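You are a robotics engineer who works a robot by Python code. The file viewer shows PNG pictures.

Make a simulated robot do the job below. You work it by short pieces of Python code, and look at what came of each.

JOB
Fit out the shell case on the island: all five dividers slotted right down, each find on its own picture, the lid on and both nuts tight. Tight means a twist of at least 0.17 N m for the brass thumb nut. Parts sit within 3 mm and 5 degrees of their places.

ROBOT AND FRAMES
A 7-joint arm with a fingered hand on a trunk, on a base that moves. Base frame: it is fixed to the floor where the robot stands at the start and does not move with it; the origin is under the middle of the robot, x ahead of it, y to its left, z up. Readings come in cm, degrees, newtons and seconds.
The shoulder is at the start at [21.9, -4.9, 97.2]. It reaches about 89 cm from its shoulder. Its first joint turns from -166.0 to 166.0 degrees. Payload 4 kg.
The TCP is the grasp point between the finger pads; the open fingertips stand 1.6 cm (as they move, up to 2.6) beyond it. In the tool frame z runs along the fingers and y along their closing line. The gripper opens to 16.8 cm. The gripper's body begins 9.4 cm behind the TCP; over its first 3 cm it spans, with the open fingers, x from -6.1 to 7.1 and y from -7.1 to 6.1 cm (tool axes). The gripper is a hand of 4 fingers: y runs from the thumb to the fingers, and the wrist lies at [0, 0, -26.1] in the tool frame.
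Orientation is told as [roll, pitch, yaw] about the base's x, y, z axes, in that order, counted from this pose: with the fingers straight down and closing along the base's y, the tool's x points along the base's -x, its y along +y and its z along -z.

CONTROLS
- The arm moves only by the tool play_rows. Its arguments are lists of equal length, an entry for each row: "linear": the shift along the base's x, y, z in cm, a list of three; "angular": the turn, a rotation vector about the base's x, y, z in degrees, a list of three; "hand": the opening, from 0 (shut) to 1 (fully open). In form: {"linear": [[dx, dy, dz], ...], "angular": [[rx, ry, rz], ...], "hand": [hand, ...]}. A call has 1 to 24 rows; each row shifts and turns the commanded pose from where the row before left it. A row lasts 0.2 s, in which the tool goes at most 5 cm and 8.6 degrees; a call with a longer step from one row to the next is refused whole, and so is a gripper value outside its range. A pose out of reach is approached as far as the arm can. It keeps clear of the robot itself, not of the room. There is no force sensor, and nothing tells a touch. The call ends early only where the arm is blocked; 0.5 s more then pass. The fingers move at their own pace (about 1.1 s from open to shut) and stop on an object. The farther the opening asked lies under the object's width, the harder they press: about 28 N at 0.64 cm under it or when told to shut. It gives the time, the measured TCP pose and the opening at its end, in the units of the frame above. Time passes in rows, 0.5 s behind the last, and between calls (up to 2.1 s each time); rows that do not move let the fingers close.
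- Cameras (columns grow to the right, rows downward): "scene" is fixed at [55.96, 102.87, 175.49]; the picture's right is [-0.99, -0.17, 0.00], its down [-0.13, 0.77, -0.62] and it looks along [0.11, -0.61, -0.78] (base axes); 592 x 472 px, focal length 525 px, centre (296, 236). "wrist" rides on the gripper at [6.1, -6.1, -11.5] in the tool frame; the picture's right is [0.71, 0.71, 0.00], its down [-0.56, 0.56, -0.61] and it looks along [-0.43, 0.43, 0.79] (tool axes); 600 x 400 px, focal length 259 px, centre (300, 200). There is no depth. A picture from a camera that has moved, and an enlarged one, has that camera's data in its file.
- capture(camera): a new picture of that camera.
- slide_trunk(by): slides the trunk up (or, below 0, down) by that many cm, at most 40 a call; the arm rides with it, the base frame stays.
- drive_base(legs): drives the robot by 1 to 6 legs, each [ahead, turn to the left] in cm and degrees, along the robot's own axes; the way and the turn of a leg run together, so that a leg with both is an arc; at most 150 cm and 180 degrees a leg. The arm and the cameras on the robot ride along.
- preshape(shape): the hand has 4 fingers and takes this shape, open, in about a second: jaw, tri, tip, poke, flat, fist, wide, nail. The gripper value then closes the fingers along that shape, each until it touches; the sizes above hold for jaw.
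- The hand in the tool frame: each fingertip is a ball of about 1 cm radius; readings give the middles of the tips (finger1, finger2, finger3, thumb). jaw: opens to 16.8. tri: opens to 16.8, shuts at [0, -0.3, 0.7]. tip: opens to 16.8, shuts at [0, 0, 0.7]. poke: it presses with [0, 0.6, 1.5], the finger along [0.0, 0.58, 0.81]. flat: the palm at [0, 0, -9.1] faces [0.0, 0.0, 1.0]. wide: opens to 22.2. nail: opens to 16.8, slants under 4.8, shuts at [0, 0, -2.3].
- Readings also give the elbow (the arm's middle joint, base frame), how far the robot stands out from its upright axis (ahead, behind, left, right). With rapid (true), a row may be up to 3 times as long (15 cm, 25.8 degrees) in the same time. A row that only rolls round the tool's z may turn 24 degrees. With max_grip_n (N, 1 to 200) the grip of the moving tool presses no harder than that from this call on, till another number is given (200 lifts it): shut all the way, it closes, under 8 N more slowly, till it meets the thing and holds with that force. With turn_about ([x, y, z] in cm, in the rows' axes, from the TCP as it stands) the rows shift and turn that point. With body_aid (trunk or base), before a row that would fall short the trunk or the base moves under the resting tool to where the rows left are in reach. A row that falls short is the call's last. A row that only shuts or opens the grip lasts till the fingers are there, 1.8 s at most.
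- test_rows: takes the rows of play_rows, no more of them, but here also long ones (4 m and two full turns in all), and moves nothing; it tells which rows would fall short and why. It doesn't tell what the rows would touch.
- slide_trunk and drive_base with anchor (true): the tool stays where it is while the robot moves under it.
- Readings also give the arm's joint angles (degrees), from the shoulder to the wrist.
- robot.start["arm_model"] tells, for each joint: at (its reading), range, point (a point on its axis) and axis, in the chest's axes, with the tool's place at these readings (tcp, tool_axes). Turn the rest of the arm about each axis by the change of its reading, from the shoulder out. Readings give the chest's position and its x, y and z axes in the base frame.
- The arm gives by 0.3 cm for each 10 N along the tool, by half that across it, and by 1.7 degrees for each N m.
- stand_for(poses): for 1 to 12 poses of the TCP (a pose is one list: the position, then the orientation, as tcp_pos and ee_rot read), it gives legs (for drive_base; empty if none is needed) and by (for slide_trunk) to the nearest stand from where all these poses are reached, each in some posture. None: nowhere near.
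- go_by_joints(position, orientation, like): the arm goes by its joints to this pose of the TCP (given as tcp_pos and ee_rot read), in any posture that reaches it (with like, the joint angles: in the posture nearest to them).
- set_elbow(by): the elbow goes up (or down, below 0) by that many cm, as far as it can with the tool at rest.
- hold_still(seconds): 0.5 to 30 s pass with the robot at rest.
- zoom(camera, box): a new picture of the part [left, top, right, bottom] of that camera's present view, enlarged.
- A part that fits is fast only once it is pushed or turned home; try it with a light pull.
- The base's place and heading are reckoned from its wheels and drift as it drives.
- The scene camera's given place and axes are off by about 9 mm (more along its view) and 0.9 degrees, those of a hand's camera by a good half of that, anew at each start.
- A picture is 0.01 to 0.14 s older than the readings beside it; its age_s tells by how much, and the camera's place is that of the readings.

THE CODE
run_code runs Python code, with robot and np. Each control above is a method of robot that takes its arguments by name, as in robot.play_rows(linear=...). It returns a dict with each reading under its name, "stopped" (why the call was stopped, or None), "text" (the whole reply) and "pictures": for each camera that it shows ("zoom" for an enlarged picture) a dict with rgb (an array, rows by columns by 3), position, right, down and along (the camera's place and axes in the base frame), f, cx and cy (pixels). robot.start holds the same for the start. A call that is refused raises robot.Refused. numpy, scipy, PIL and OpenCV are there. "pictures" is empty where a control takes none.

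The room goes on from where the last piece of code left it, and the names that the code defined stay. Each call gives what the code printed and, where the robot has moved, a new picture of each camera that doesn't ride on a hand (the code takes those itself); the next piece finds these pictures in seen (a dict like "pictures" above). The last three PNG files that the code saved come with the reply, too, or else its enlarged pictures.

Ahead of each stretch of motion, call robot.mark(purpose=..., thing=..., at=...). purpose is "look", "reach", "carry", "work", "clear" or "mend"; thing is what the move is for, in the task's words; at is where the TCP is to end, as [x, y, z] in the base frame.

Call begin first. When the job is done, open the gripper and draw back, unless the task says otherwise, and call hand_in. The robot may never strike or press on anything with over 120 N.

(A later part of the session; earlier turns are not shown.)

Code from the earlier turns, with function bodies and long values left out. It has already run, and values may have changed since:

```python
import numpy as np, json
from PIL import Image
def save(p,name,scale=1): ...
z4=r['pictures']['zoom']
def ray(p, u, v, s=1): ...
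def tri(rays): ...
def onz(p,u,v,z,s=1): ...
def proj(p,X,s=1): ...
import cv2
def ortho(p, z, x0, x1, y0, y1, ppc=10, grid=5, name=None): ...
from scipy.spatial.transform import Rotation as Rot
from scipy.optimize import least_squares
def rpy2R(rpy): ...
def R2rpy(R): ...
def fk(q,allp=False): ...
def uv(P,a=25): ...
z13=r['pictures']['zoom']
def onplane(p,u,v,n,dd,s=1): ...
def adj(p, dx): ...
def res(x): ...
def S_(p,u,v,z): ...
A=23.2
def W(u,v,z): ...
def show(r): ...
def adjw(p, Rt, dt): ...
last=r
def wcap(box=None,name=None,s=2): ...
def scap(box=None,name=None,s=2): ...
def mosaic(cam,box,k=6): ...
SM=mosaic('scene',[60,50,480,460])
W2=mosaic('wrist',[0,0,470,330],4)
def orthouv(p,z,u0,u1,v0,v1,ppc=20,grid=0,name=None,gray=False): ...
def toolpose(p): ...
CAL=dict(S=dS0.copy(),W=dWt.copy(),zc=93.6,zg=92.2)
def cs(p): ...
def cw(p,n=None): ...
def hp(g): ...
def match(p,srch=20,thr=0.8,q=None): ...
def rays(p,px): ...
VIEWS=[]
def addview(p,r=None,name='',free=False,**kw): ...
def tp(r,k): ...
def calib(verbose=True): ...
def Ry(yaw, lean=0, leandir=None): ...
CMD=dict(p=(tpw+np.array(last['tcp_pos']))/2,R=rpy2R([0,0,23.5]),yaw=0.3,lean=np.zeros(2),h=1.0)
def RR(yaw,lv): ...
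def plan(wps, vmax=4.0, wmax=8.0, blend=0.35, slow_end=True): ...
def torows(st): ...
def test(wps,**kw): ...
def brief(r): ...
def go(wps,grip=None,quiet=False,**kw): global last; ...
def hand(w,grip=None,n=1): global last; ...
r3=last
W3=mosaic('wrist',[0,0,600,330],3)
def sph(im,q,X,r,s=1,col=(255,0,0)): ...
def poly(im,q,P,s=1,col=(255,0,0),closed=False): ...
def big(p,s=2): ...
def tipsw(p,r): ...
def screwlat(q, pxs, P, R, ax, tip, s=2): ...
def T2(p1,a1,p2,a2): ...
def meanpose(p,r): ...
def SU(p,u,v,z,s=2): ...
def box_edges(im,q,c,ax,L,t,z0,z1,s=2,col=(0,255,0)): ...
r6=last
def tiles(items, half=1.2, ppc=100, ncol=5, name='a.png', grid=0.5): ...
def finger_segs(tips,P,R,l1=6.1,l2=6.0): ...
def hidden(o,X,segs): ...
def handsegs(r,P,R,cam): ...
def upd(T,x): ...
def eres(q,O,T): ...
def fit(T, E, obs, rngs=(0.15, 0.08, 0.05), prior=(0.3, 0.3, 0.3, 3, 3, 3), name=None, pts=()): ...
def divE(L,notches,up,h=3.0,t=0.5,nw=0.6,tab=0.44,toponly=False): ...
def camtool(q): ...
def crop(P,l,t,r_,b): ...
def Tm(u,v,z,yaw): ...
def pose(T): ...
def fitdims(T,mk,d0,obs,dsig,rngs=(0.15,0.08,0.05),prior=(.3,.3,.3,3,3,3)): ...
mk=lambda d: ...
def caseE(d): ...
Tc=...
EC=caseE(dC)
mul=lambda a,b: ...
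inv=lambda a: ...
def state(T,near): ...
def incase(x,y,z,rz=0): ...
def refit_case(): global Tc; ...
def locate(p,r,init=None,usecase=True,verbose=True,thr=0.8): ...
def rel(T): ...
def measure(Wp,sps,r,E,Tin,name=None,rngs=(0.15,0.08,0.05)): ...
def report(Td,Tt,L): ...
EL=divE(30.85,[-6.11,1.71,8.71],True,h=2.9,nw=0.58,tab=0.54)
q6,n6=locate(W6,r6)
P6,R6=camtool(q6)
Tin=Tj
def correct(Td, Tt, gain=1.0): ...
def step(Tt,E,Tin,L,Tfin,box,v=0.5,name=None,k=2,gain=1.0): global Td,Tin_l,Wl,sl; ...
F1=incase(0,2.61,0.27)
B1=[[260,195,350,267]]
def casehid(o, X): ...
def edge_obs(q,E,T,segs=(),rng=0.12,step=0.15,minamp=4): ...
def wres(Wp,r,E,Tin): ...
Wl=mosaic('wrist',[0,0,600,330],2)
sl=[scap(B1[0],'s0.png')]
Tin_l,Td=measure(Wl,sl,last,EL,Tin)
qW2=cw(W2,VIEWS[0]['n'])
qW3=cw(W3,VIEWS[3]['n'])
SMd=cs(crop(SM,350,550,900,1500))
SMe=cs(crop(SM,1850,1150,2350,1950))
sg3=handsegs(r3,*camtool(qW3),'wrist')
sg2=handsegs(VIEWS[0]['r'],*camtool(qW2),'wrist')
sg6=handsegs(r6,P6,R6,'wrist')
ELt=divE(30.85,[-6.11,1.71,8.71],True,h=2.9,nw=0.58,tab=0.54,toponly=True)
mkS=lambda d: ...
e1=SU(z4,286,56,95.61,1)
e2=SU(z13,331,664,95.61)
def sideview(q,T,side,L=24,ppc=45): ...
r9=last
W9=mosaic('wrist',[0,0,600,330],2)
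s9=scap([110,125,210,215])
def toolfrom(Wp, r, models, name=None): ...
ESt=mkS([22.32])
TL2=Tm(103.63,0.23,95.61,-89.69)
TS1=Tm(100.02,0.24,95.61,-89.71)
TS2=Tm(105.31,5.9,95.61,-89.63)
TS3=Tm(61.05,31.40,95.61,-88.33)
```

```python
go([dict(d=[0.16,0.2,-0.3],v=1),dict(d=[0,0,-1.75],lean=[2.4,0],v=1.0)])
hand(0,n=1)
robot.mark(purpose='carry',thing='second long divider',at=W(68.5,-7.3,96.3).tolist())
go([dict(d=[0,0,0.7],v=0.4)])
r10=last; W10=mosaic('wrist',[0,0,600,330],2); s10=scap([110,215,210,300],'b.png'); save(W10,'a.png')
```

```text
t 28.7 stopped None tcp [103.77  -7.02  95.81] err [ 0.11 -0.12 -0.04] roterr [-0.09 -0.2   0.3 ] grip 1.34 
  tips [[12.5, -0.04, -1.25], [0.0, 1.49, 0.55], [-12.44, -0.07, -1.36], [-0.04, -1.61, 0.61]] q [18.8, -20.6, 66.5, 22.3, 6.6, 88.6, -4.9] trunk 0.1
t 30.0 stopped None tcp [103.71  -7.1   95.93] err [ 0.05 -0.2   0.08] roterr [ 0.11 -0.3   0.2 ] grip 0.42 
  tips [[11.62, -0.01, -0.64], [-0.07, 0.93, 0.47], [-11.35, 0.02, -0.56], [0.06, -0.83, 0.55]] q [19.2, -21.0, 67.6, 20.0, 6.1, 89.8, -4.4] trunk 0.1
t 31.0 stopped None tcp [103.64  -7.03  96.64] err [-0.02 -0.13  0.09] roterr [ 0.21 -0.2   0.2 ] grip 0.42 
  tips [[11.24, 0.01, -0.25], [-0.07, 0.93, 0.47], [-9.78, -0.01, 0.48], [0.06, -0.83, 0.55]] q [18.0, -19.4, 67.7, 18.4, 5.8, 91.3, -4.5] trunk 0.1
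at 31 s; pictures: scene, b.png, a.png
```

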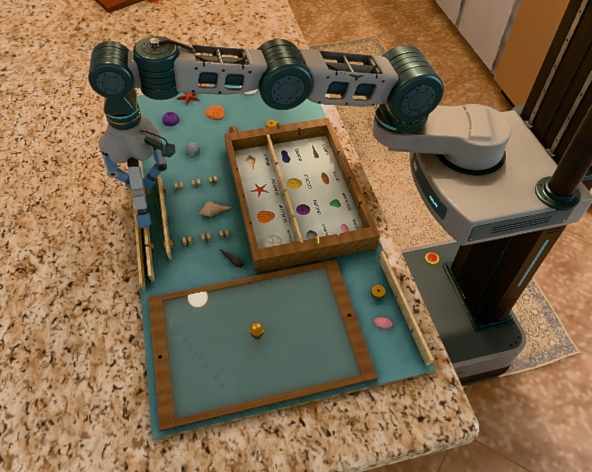

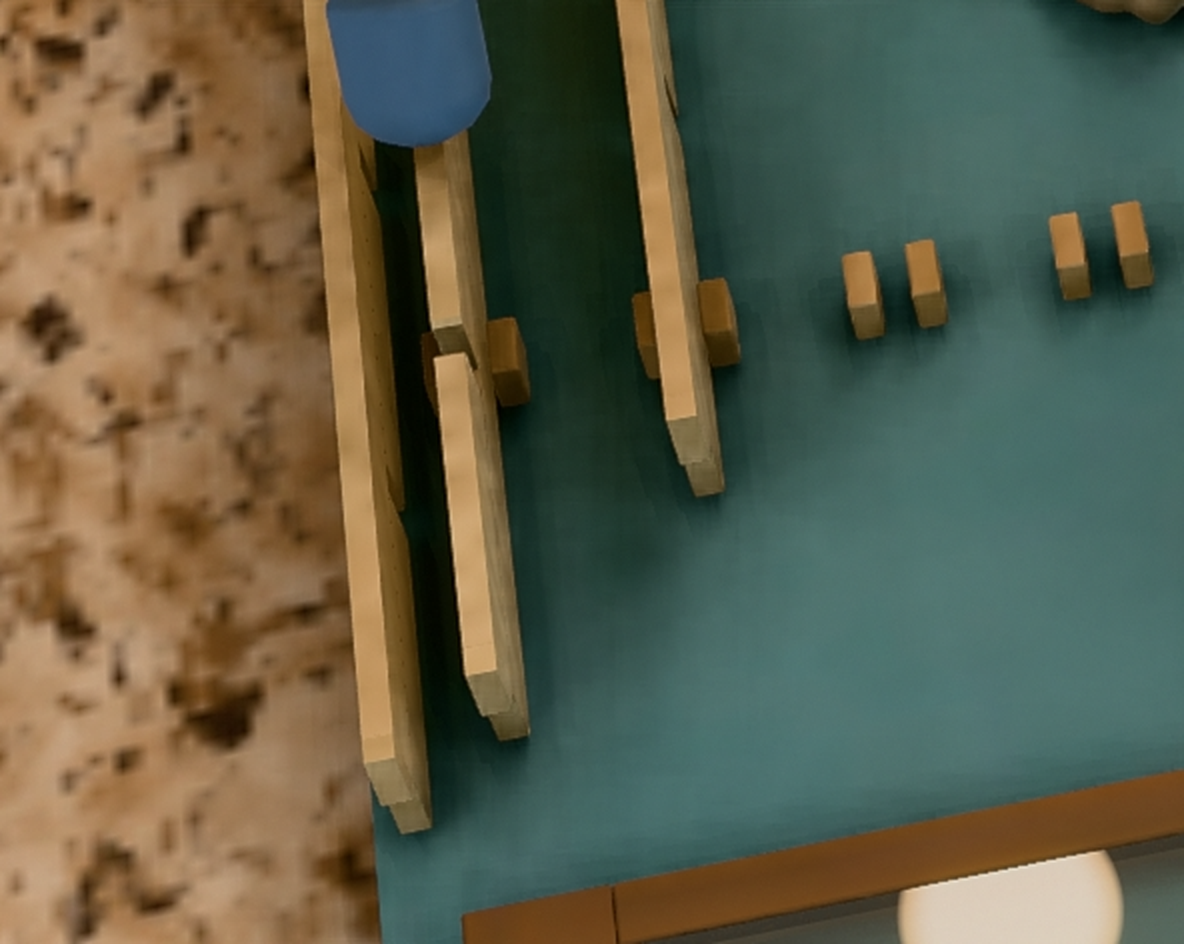

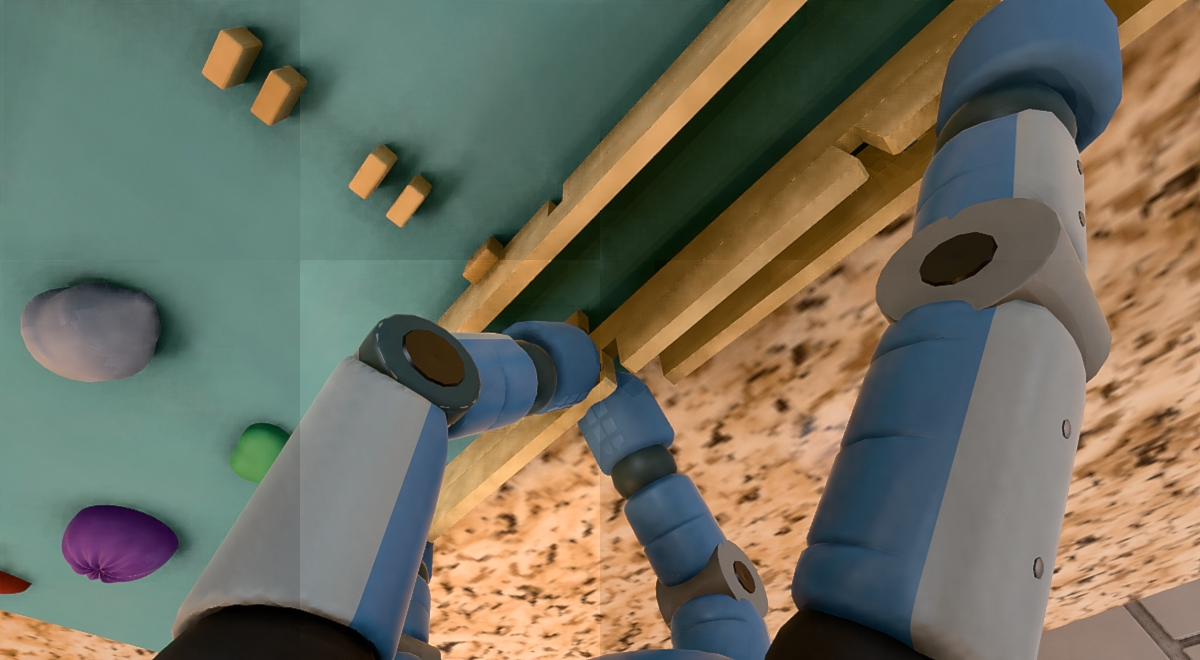

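```python
r=robot.capture(camera='wrist'); print(r['text']); 
W10=mosaic('wrist',[0,0,600,330],2); s10=scap([110,215,210,300]); s10b=scap([105,120,205,205],'b.png')
r10=r if 'fingertips' in r else last
q,P,R=toolfrom(W10,r10,[(ESt,TS1),(ESt,TS2)])
T0=mul(inv((R,P)),TL2); T0=upd(T0,np.array([0,0,-0.35,0,1.5,0])); 
T0=(T0[0],T0[1]); print(T0[1])
Tin,Os=fit(T0,EL,[(q,handsegs(r10,P,R,'wrist'),(R,P)),(cs(s10),handsegs(r10,P,R,'scene'),(R,P))],rngs=(0.3,0.2,0.1,0.05),name='f')
print(Tin[1],np.degrees(Rot.from_matrix(Tin[0]).as_rotvec()),pose(mul((R,P),Tin)))
```

```text
taken
toolfrom 31 [80, 59] [-0.04 -0.13 -0.05 -0.08  0.08 -0.03] tool [103.64  -7.04  96.59] -cmd [-0.02 -0.14  0.04] [ 0.2  -0.23  0.16]
[7.27 0.02 0.66]
fit dx [ 0.08  0.02 -0.24 -0.15 -3.94 -0.03] sd [0.003, 0.005, 0.011, 0.133, 0.072, 0.025] n [227, 257] med [0.004, 0.008]
[7.35 0.05 0.42] [ 2.48 -2.63  0.06] pos [103.645, 0.307, 96.201] yaw -89.66 x-slope -2.44 y-slope 0.15
at 31 s; pictures: b.png, f0.png, f1.png
```

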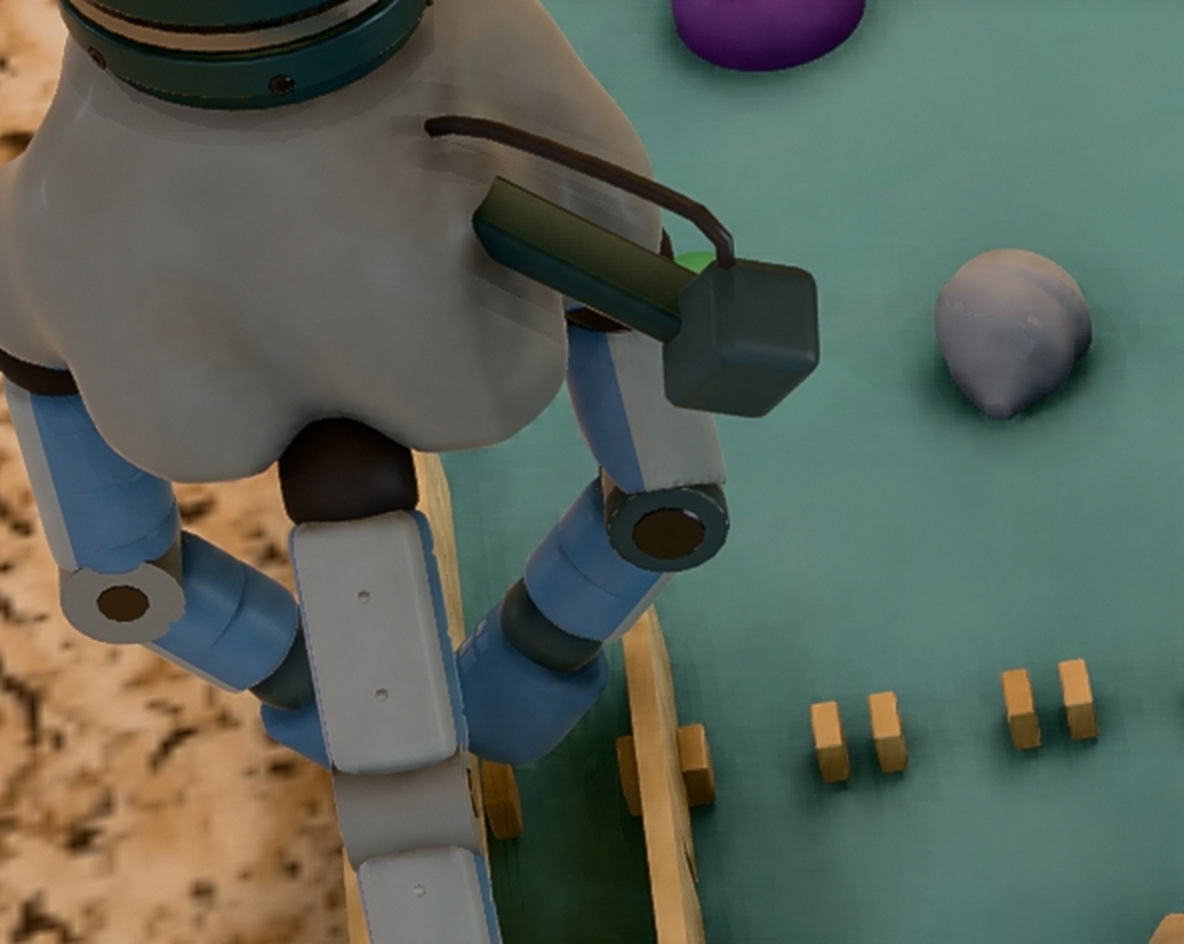

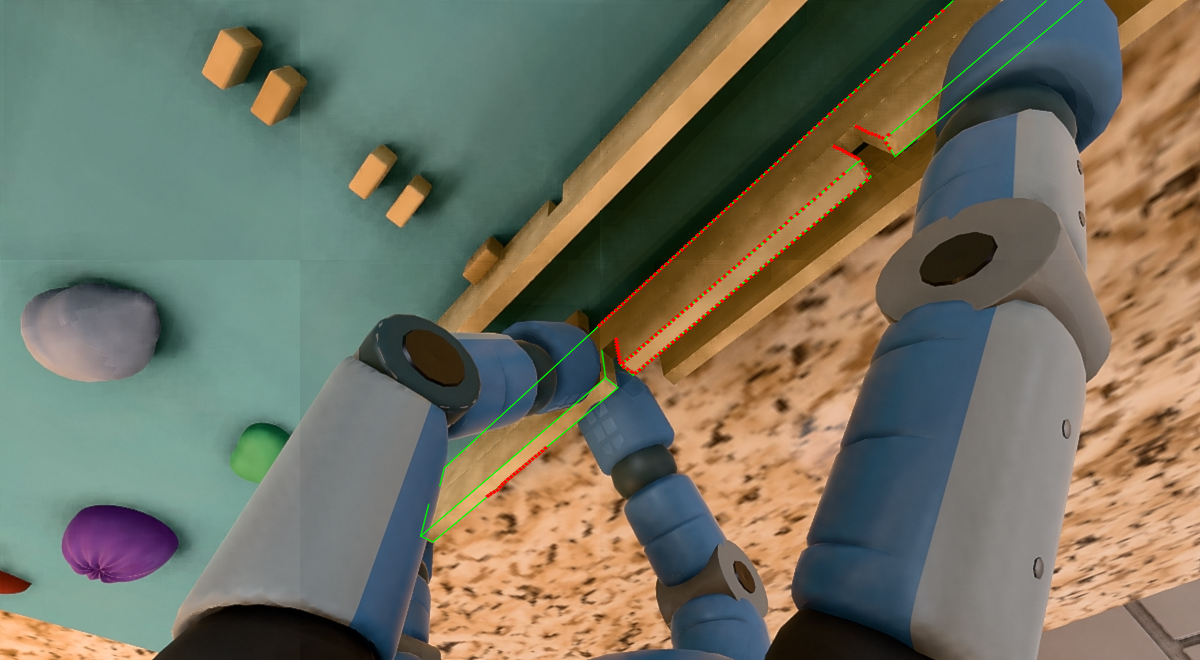

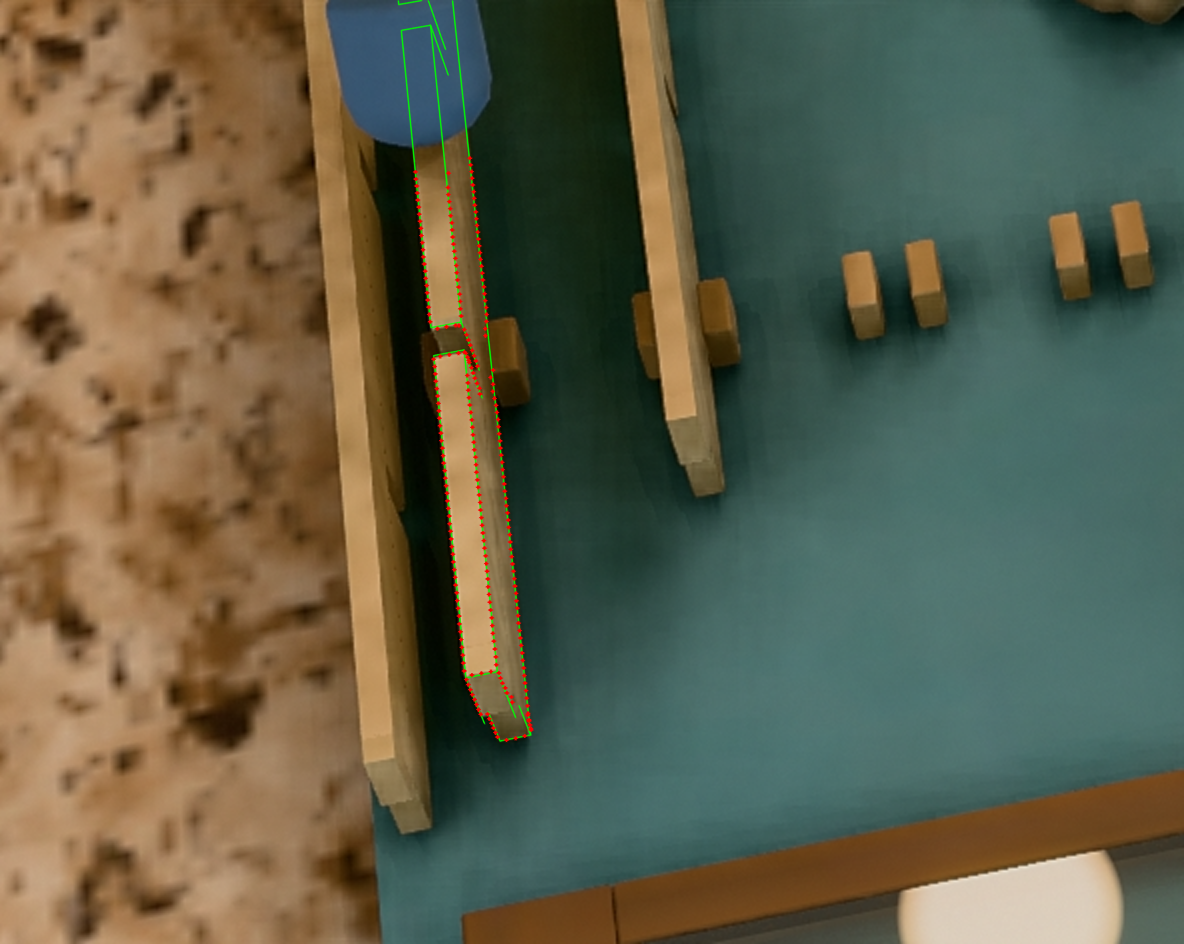

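```python
orthouv(cs(SM),93.5,92,109,-36,-12,45,grid=1,name='a.png');
test([dict(d=[0,0,-0.7],v=.5),dict(d=[0.03,-4.8,0],lean=[3.2,-0.3],v=1.5)])
```

```text
6 rows: every row is in reach
fingertips at the last pose, as now bent (base frame): [[95.5, 40.3, 96.0], [100.9, 30.3, 95.3], [104.0, 21.0, 95.3], [99.3, 29.6, 95.2]]
at 31 s; pictures: scene, a.png
```

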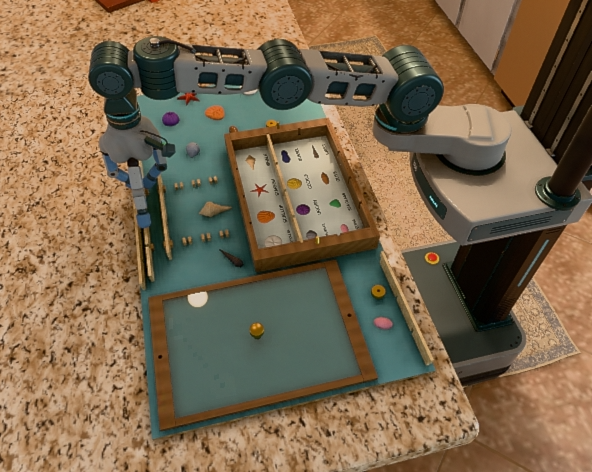

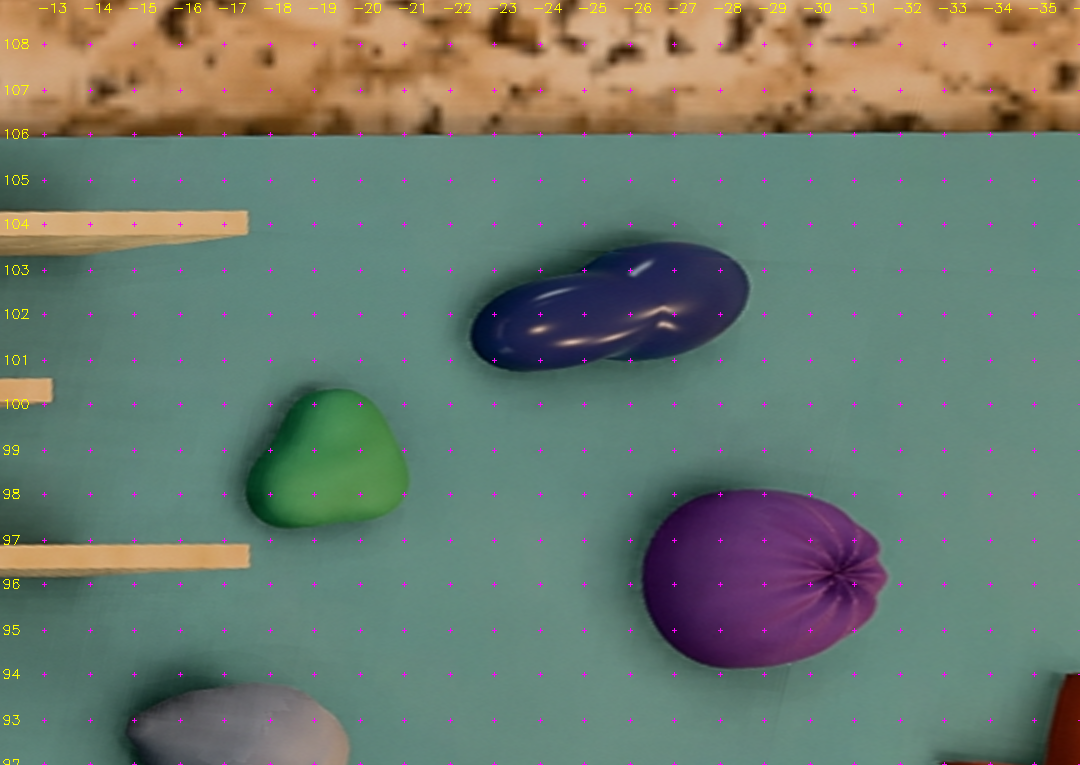

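```python
robot.mark(purpose='mend',thing='second long divider',at=W(103.7,-12.2,95.8).tolist())
go([dict(d=[0,0,-0.72],v=.5),dict(d=[0.03,-5.2,0],lean=[3.2,0],v=1.3)],grip=10)
hand(1.3,n=3)
r11=last; W11=mosaic('wrist',[0,0,600,330],2); s11=scap([110,205,210,290],'b.png')
q,P,R=toolfrom(W11,r11,[(ESt,TS1),(ESt,TS2)])
TL2,Os=fit(Tm(103.66,-4.9,95.61,-89.7),EL,[(q,handsegs(r11,P,R,'wrist'),None),(cs(s11),handsegs(r11,P,R,'scene'),None)],rngs=(0.3,0.2,0.1,0.05),name='f'); print(pose(TL2))
```

```text
t 33.1 stopped None tcp [103.64 -12.09  95.93] err [-0.05  0.01  0.1 ] roterr [ 0.52 -0.09  0.8 ] grip 0.42 
  tips [[11.54, -0.03, -0.53], [-0.03, 1.18, 0.74], [-9.7, 0.01, 0.48], [0.01, -0.81, 0.36]] q [20.6, -17.8, 73.2, 8.9, 10.3, 94.8, -13.8] trunk 0.1
t 34.5 stopped None tcp [103.76 -12.31  95.89] err [ 0.07 -0.21  0.06] roterr [ 0.32 -0.1   0.5 ] grip 1.16 
  tips [[11.72, 0.03, -0.7], [-0.05, 1.58, 0.72], [-9.79, -0.04, 0.37], [0.05, -1.26, 0.47]] q [20.4, -17.4, 71.7, 12.0, 9.6, 93.1, -13.0] trunk 0.1
toolfrom 0 [63, 14] [ 0.04 -0.08  0.06 -0.05 -0.04 -0.  ] tool [103.66 -12.29  95.83] -cmd [-0.03 -0.19 -0.  ] [ 0.26 -0.12  0.43]
fit dx [ 0.25  0.2   0.01  4.92 -0.01  0.  ] sd [0.007, 0.008, 0.014, 0.148, 0.094, 0.046] n [242, 224] med [0.004, 0.009]
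pos [103.857, -4.651, 95.599] yaw -89.70 x-slope -0.01 y-slope -4.92
at 35 s; pictures: scene, b.png, f0.png, f1.png
```

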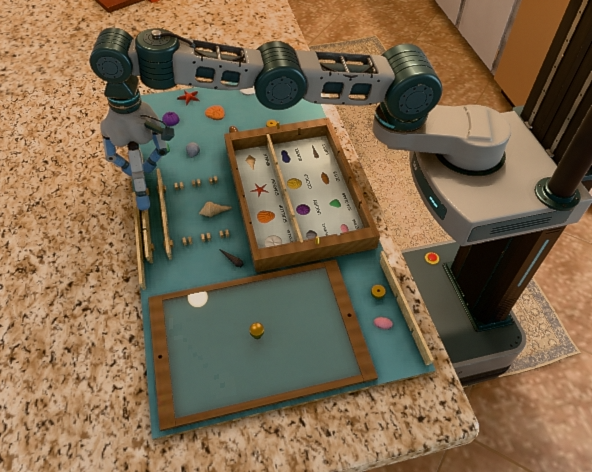

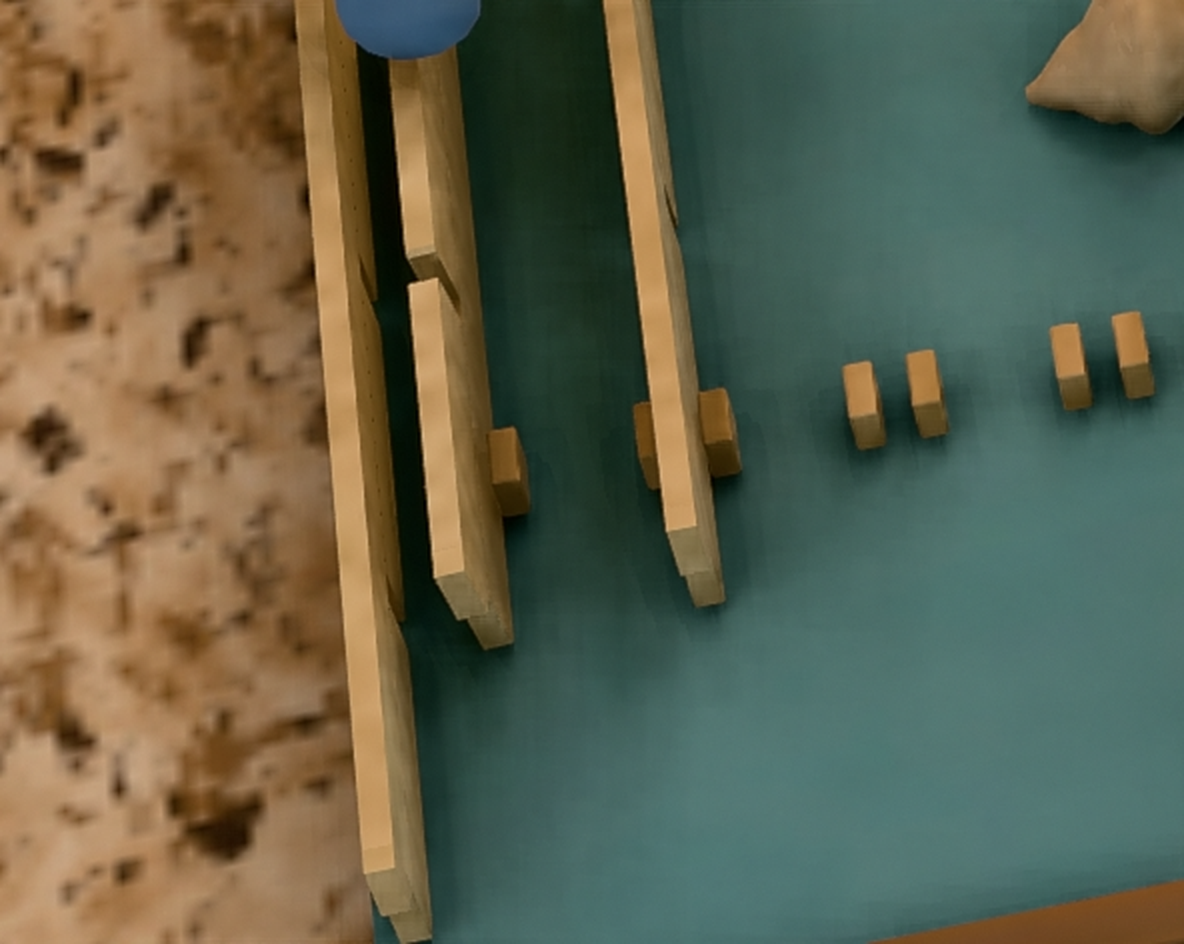

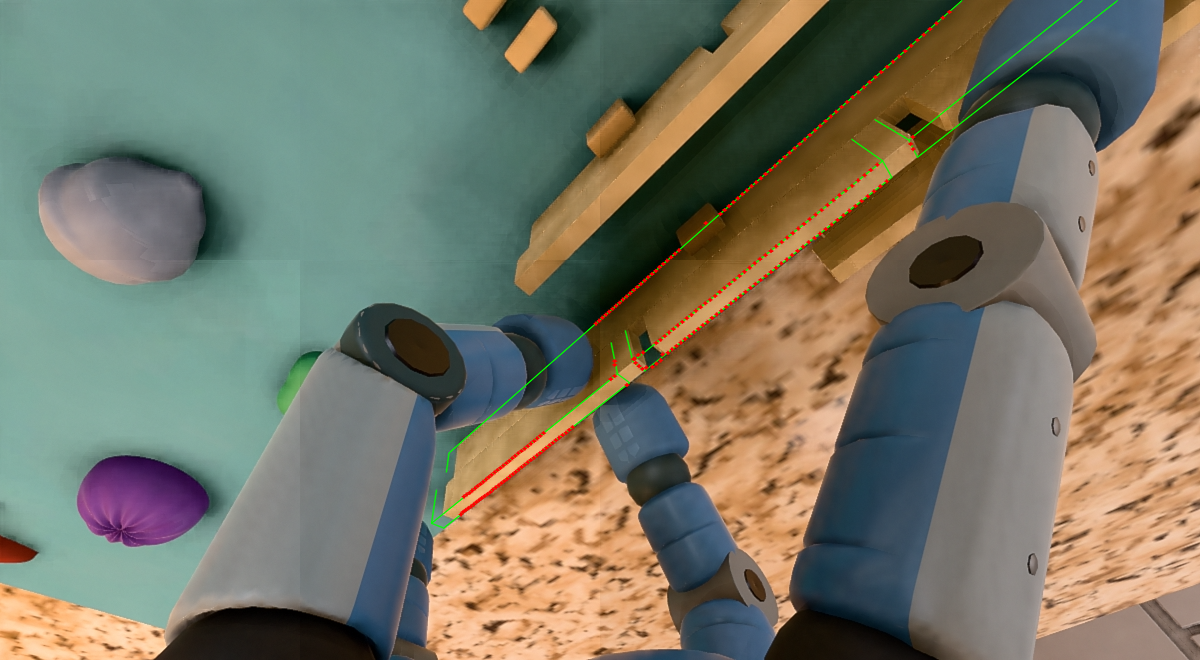

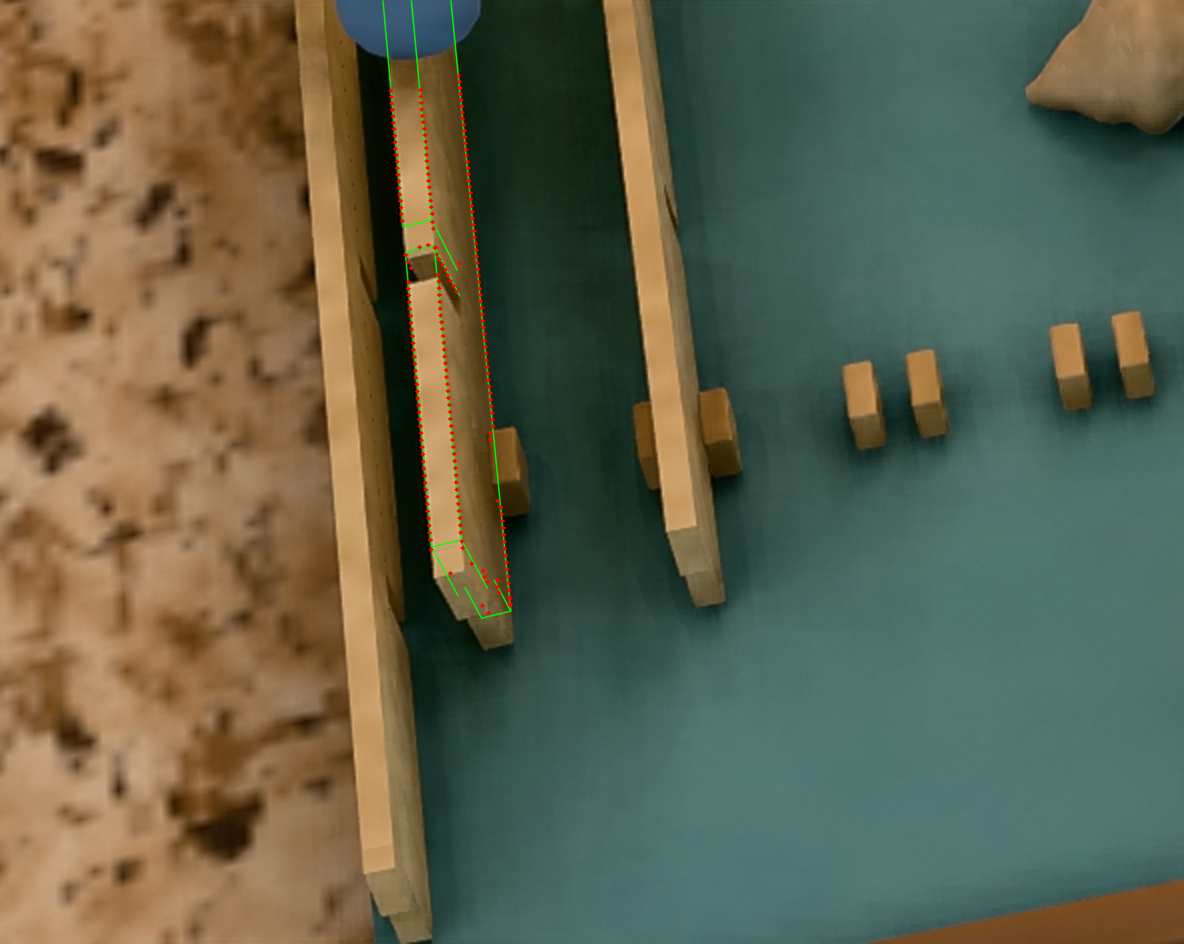

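```python
W11=mosaic('wrist',[0,0,600,330],2); s11=scap([110,205,210,290])
q,P,R=toolfrom(W11,r11,[(ESt,TS1),(ESt,TS2)],'a.png')
TL2,Os=fit(upd(TL2,np.array([0.6,0,0,0,0,0])),EL,[(q,handsegs(r11,P,R,'wrist'),None),(cs(s11),handsegs(r11,P,R,'scene'),None)],rngs=(0.2,0.1,0.05)); print(pose(TL2))
print(robot.test_rows(linear=[[0,0,0]],angular=[[0,0,0]],hand=[CMD['h']])['text'])
print([uv(P+R@t,A) for t in r11['fingertips']])
print([uv(np.array(t),A) for t in json.loads(robot.test_rows(linear=[[0,0,0]],angular=[[0,0,0]],hand=[CMD['h']])['text'].split('(base frame): ')[1])])
```

```text
toolfrom 0 [63, 14] [ 0.04 -0.08  0.06 -0.05 -0.05 -0.  ] tool [103.66 -12.29  95.83] -cmd [-0.03 -0.19 -0.  ] [ 0.26 -0.12  0.43]
fit dx [ 0.07  0.01  0.02  0.02  0.1  -0.07] sd [0.003, 0.005, 0.009, 0.14, 0.046, 0.025] n [287, 272] med [0.004, 0.009]
pos [103.864, -3.977, 95.58] yaw -89.64 x-slope 0.09 y-slope -4.95
every row is in reach
fingertips at the last pose, as now bent (base frame): [[95.5, 40.3, 96.5], [101.7, 30.2, 95.1], [104.1, 20.6, 95.4], [99.1, 29.1, 95.2]]
[array([103.5 ,  -0.58,  96.58]), array([105.28, -12.32,  95.2 ]), array([103.77, -22.08,  95.41]), array([102.43, -12.26,  95.28])]
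[array([103.65,  -0.58,  96.5 ]), array([105.37, -12.31,  95.1 ]), array([103.8 , -22.08,  95.4 ]), array([102.55, -12.29,  95.2 ])]
at 35 s; pictures: scene, a.png
```

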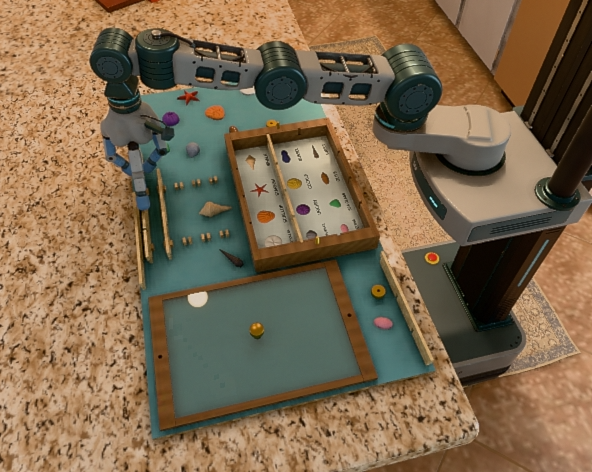

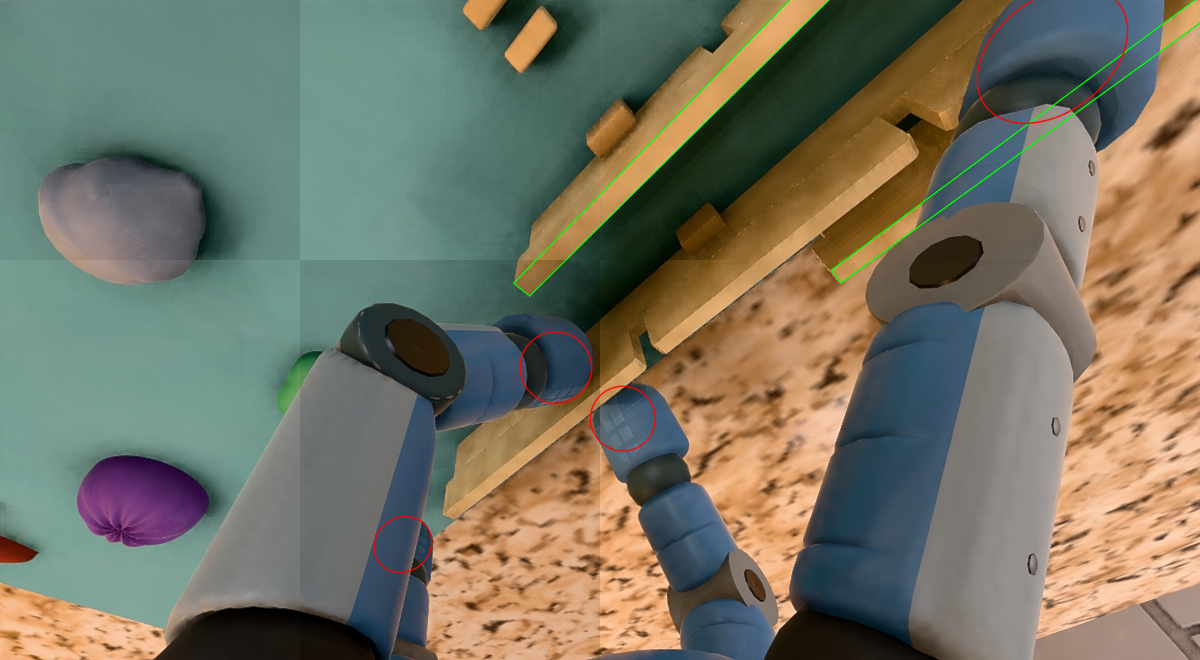

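```python
robot.mark(purpose='mend',thing='second long divider',at=W(103.7,-6.7,95.7).tolist())
go([dict(d=[0,0,1.5],v=1.5),dict(d=[0,1.2,0.7],w=2.0,v=1.5),dict(p=[103.66,-6.62,97.9],lean=[2.6,0],w=1.25,v=2)],grip=200)
r12=last; W12=mosaic('wrist',[0,0,600,330],2); s12=scap([110,205,210,290])
q,P,R=toolfrom(W12,r12,[(ESt,TS1),(ESt,TS2)],'a.png')
TL2,Os=fit(Tm(103.66,-3.98,95.61,-89.68),EL,[(q,handsegs(r12,P,R,'wrist'),None),(cs(s12),handsegs(r12,P,R,'scene'),None)],rngs=(0.25,0.15,0.1,0.05)); print(pose(TL2))
```

```text
t 36.2 stopped None tcp [103.83  -6.78  97.93] err [ 0.17 -0.16  0.03] roterr [ 0.21 -0.2   0.2 ] grip 1.37 
  tips [[12.05, -0.02, -0.87], [-0.01, 0.67, 0.24], [-12.09, 0.03, -0.98], [-0.02, -1.06, 0.29]] q [13.2, -14.0, 64.1, 22.6, 10.4, 90.4, -9.7] trunk 0.1
toolfrom 26 [82, 73] [ 0.04 -0.11 -0.07 -0.03 -0.04 -0.03] tool [103.65  -6.83  97.81] -cmd [-0.01 -0.21 -0.09] [ 0.09 -0.21  0.19]
fit dx [-0.   -0.04  0.07 -0.09  0.16 -0.02] sd [0.003, 0.01, 0.023, 0.134, 0.132, 0.049] n [259, 183] med [0.003, 0.008]
pos [103.616, -3.985, 95.544] yaw -89.66 x-slope 0.16 y-slope 0.09
at 36 s; pictures: scene, a.png
```

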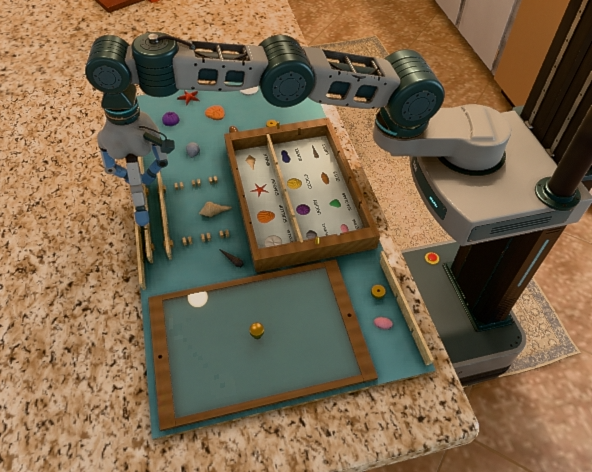

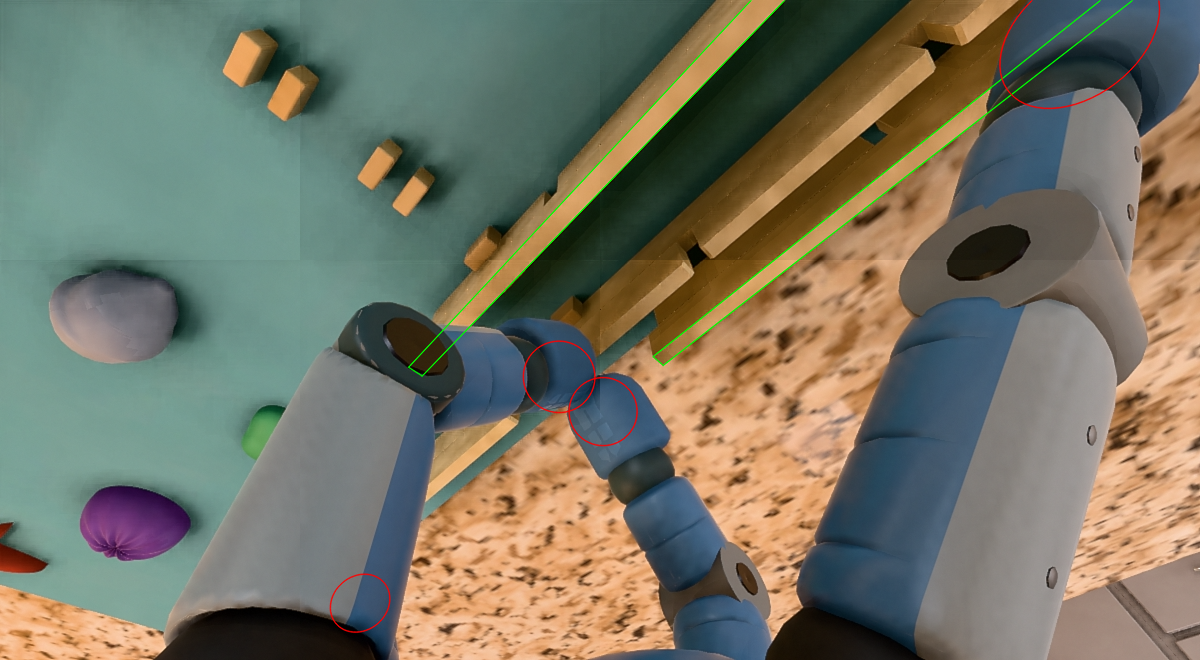

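```python
def tipsnow():
    t=robot.test_rows(linear=[[0,0,0]],angular=[[0,0,0]],hand=[CMD['h']])['text']
    X=np.array(json.loads(t.split('(base frame): ')[1])); return (X-CMD['p'])@CMD['R']
print(tipsnow())
wcap([200,100,440,260],'a.png');
```

```text
[[ 11.82   0.07  -0.8 ]
 [ -0.15   0.7    0.23]
 [-12.28   0.06  -0.9 ]
 [ -0.19  -0.96   0.36]]
at 36 s; pictures: scene, a.png
```

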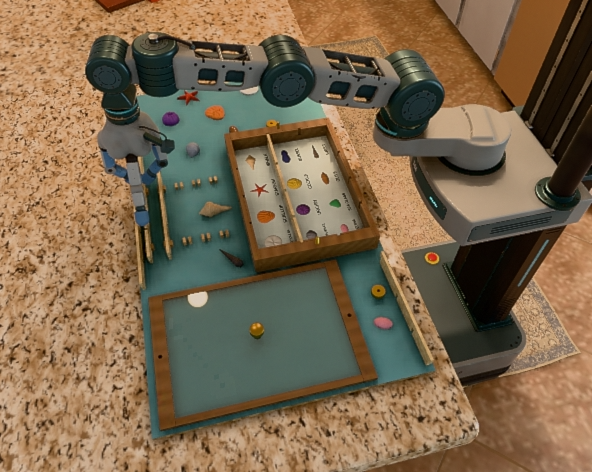

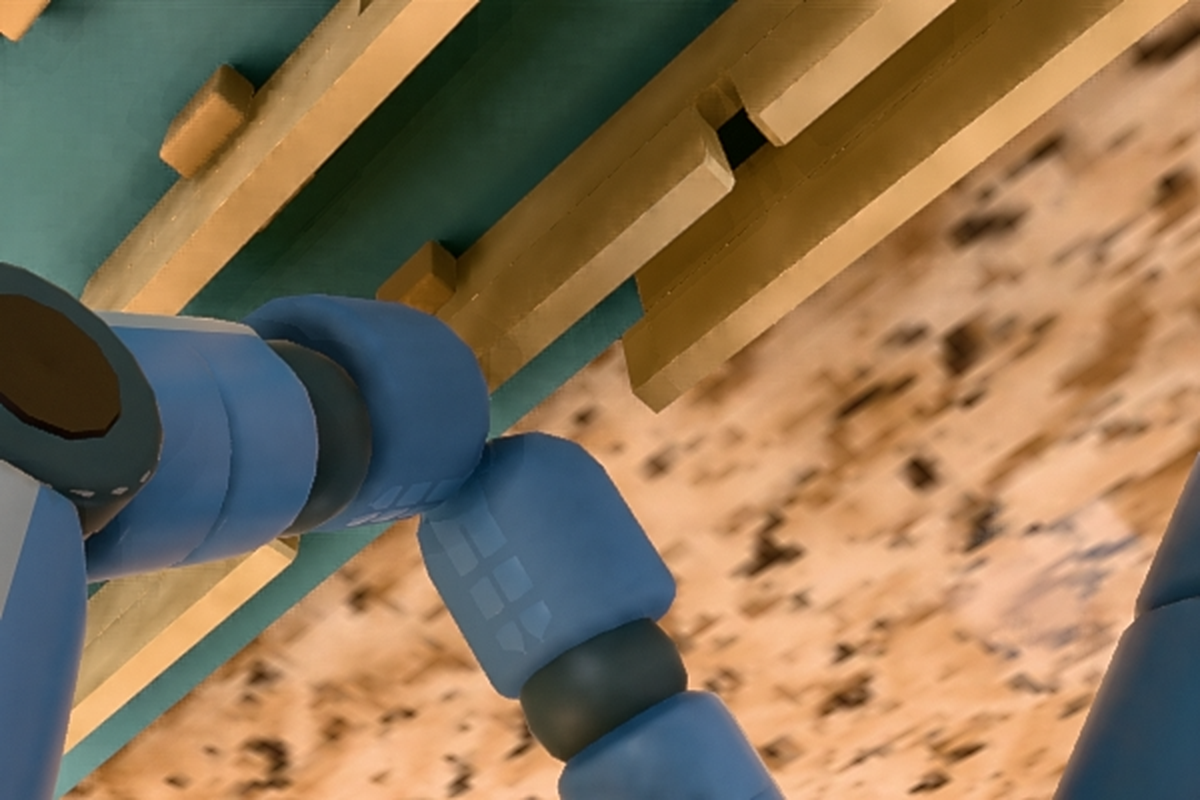

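```python
hand(3.0,n=2); hand(1.4,n=2);
```

```text
t 37.1 stopped None tcp [103.85  -6.8   97.92] err [ 0.19 -0.18  0.02] roterr [ 0.21 -0.2   0.2 ] grip 3.01 
  tips [[12.37, -0.06, -1.31], [-0.02, 2.38, 0.75], [-12.34, 0.03, -1.26], [0.0, -2.48, 0.77]] q [13.2, -14.0, 64.2, 22.4, 10.4, 90.5, -9.7] trunk 0.1
t 38.6 stopped None tcp [103.85  -6.8   97.92] err [ 0.19 -0.18  0.02] roterr [ 0.21 -0.2   0.2 ] grip 1.34 
  tips [[12.15, 0.07, -0.99], [-0.03, 1.2, 0.35], [-12.11, 0.01, -1.01], [-0.05, -1.37, 0.58]] q [13.2, -14.0, 64.2, 22.4, 10.4, 90.5, -9.7] trunk 0.1
at 39 s; pictures: scene
```

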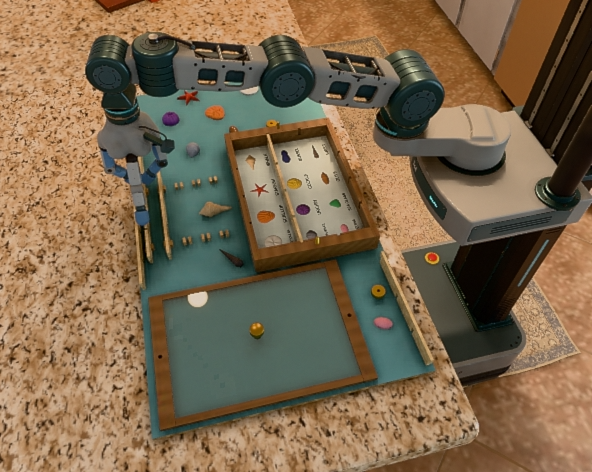

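```python
go([dict(d=[0.08,0.1,-0.35],w=1.72,t=1)])
```

```text
t 39.3 stopped None tcp [103.91  -6.68  97.59] err [ 0.17 -0.16  0.04] roterr [ 0.21 -0.2   0.2 ] grip 1.71 
  tips [[12.37, 0.02, -1.2], [0.0, 1.88, 0.67], [-12.36, -0.02, -1.34], [0.0, -1.78, 0.79]] q [13.0, -14.0, 64.8, 22.0, 10.5, 90.4, -9.6] trunk 0.1
at 39 s; pictures: scene
```

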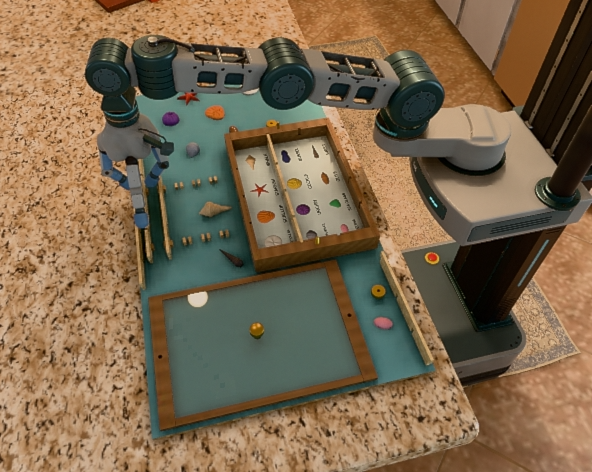

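```python
robot.mark(purpose='reach',thing='second long divider',at=W(103.72,-6.7,95.7).tolist())
go([dict(d=[0.0,0.0,-1.77],v=1.0)],quiet=True)
hand(0)
robot.mark(purpose='carry',thing='second long divider',at=W(68.5,-2.7,96.3).tolist())
go([dict(d=[-0.03,0,0.7],v=0.5)])
r13=last; W13=mosaic('wrist',[0,0,600,330],2); s13=scap([110,205,210,290])
q,P,R=toolfrom(W13,r13,[(ESt,TS1),(ESt,TS2)])
T0=mul(inv((R,P)),Tm(103.66,-3.98,96.4,-89.68))
Tin,Os=fit(T0,EL,[(q,handsegs(r13,P,R,'wrist'),(R,P)),(cs(s13),handsegs(r13,P,R,'scene'),(R,P))],rngs=(0.3,0.2,0.1,0.05),name='f')
print(Tin[1],np.degrees(Rot.from_matrix(Tin[0]).as_rotvec()),pose(mul((R,P),Tin)))
```

```text
t 41.2 stopped None tcp [103.77  -6.61  95.74] err [ 0.03 -0.09 -0.04] roterr [ 0.02 -0.2   0.2 ] grip 0.18 
  tips [[12.08, 0.04, -0.97], [-0.04, 0.9, 0.53], [-12.07, -0.03, -0.83], [0.0, -0.81, 0.64]] q [17.9, -20.7, 68.2, 19.0, 13.4, 90.0, -10.6] trunk 0.1
t 42.1 stopped None tcp [103.78  -6.69  96.51] err [ 0.07 -0.17  0.03] roterr [ 0.12 -0.3   0.2 ] grip 0.21 
  tips [[11.94, 0.02, -0.9], [-0.04, 0.9, 0.53], [-11.91, -0.1, -0.9], [0.0, -0.81, 0.64]] q [16.4, -18.7, 66.8, 20.2, 12.5, 90.1, -10.4] trunk 0.1
toolfrom 27 [80, 67] [-0.01 -0.26 -0.07  0.02 -0.02  0.03] tool [103.74  -6.72  96.44] -cmd [ 0.03 -0.2  -0.04] [ 0.15 -0.28  0.22]
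fit dx [-0.1   0.12 -0.01  2.08  0.21  0.04] sd [0.005, 0.015, 0.027, 0.155, 0.125, 0.064] n [213, 136] med [0.004, 0.008]
[2.64 0.05 0.04] [4.96 0.08 0.24] pos [103.776, -4.083, 96.407] yaw -89.73 x-slope 0.21 y-slope -2.08
at 42 s; pictures: scene, f0.png, f1.png
```

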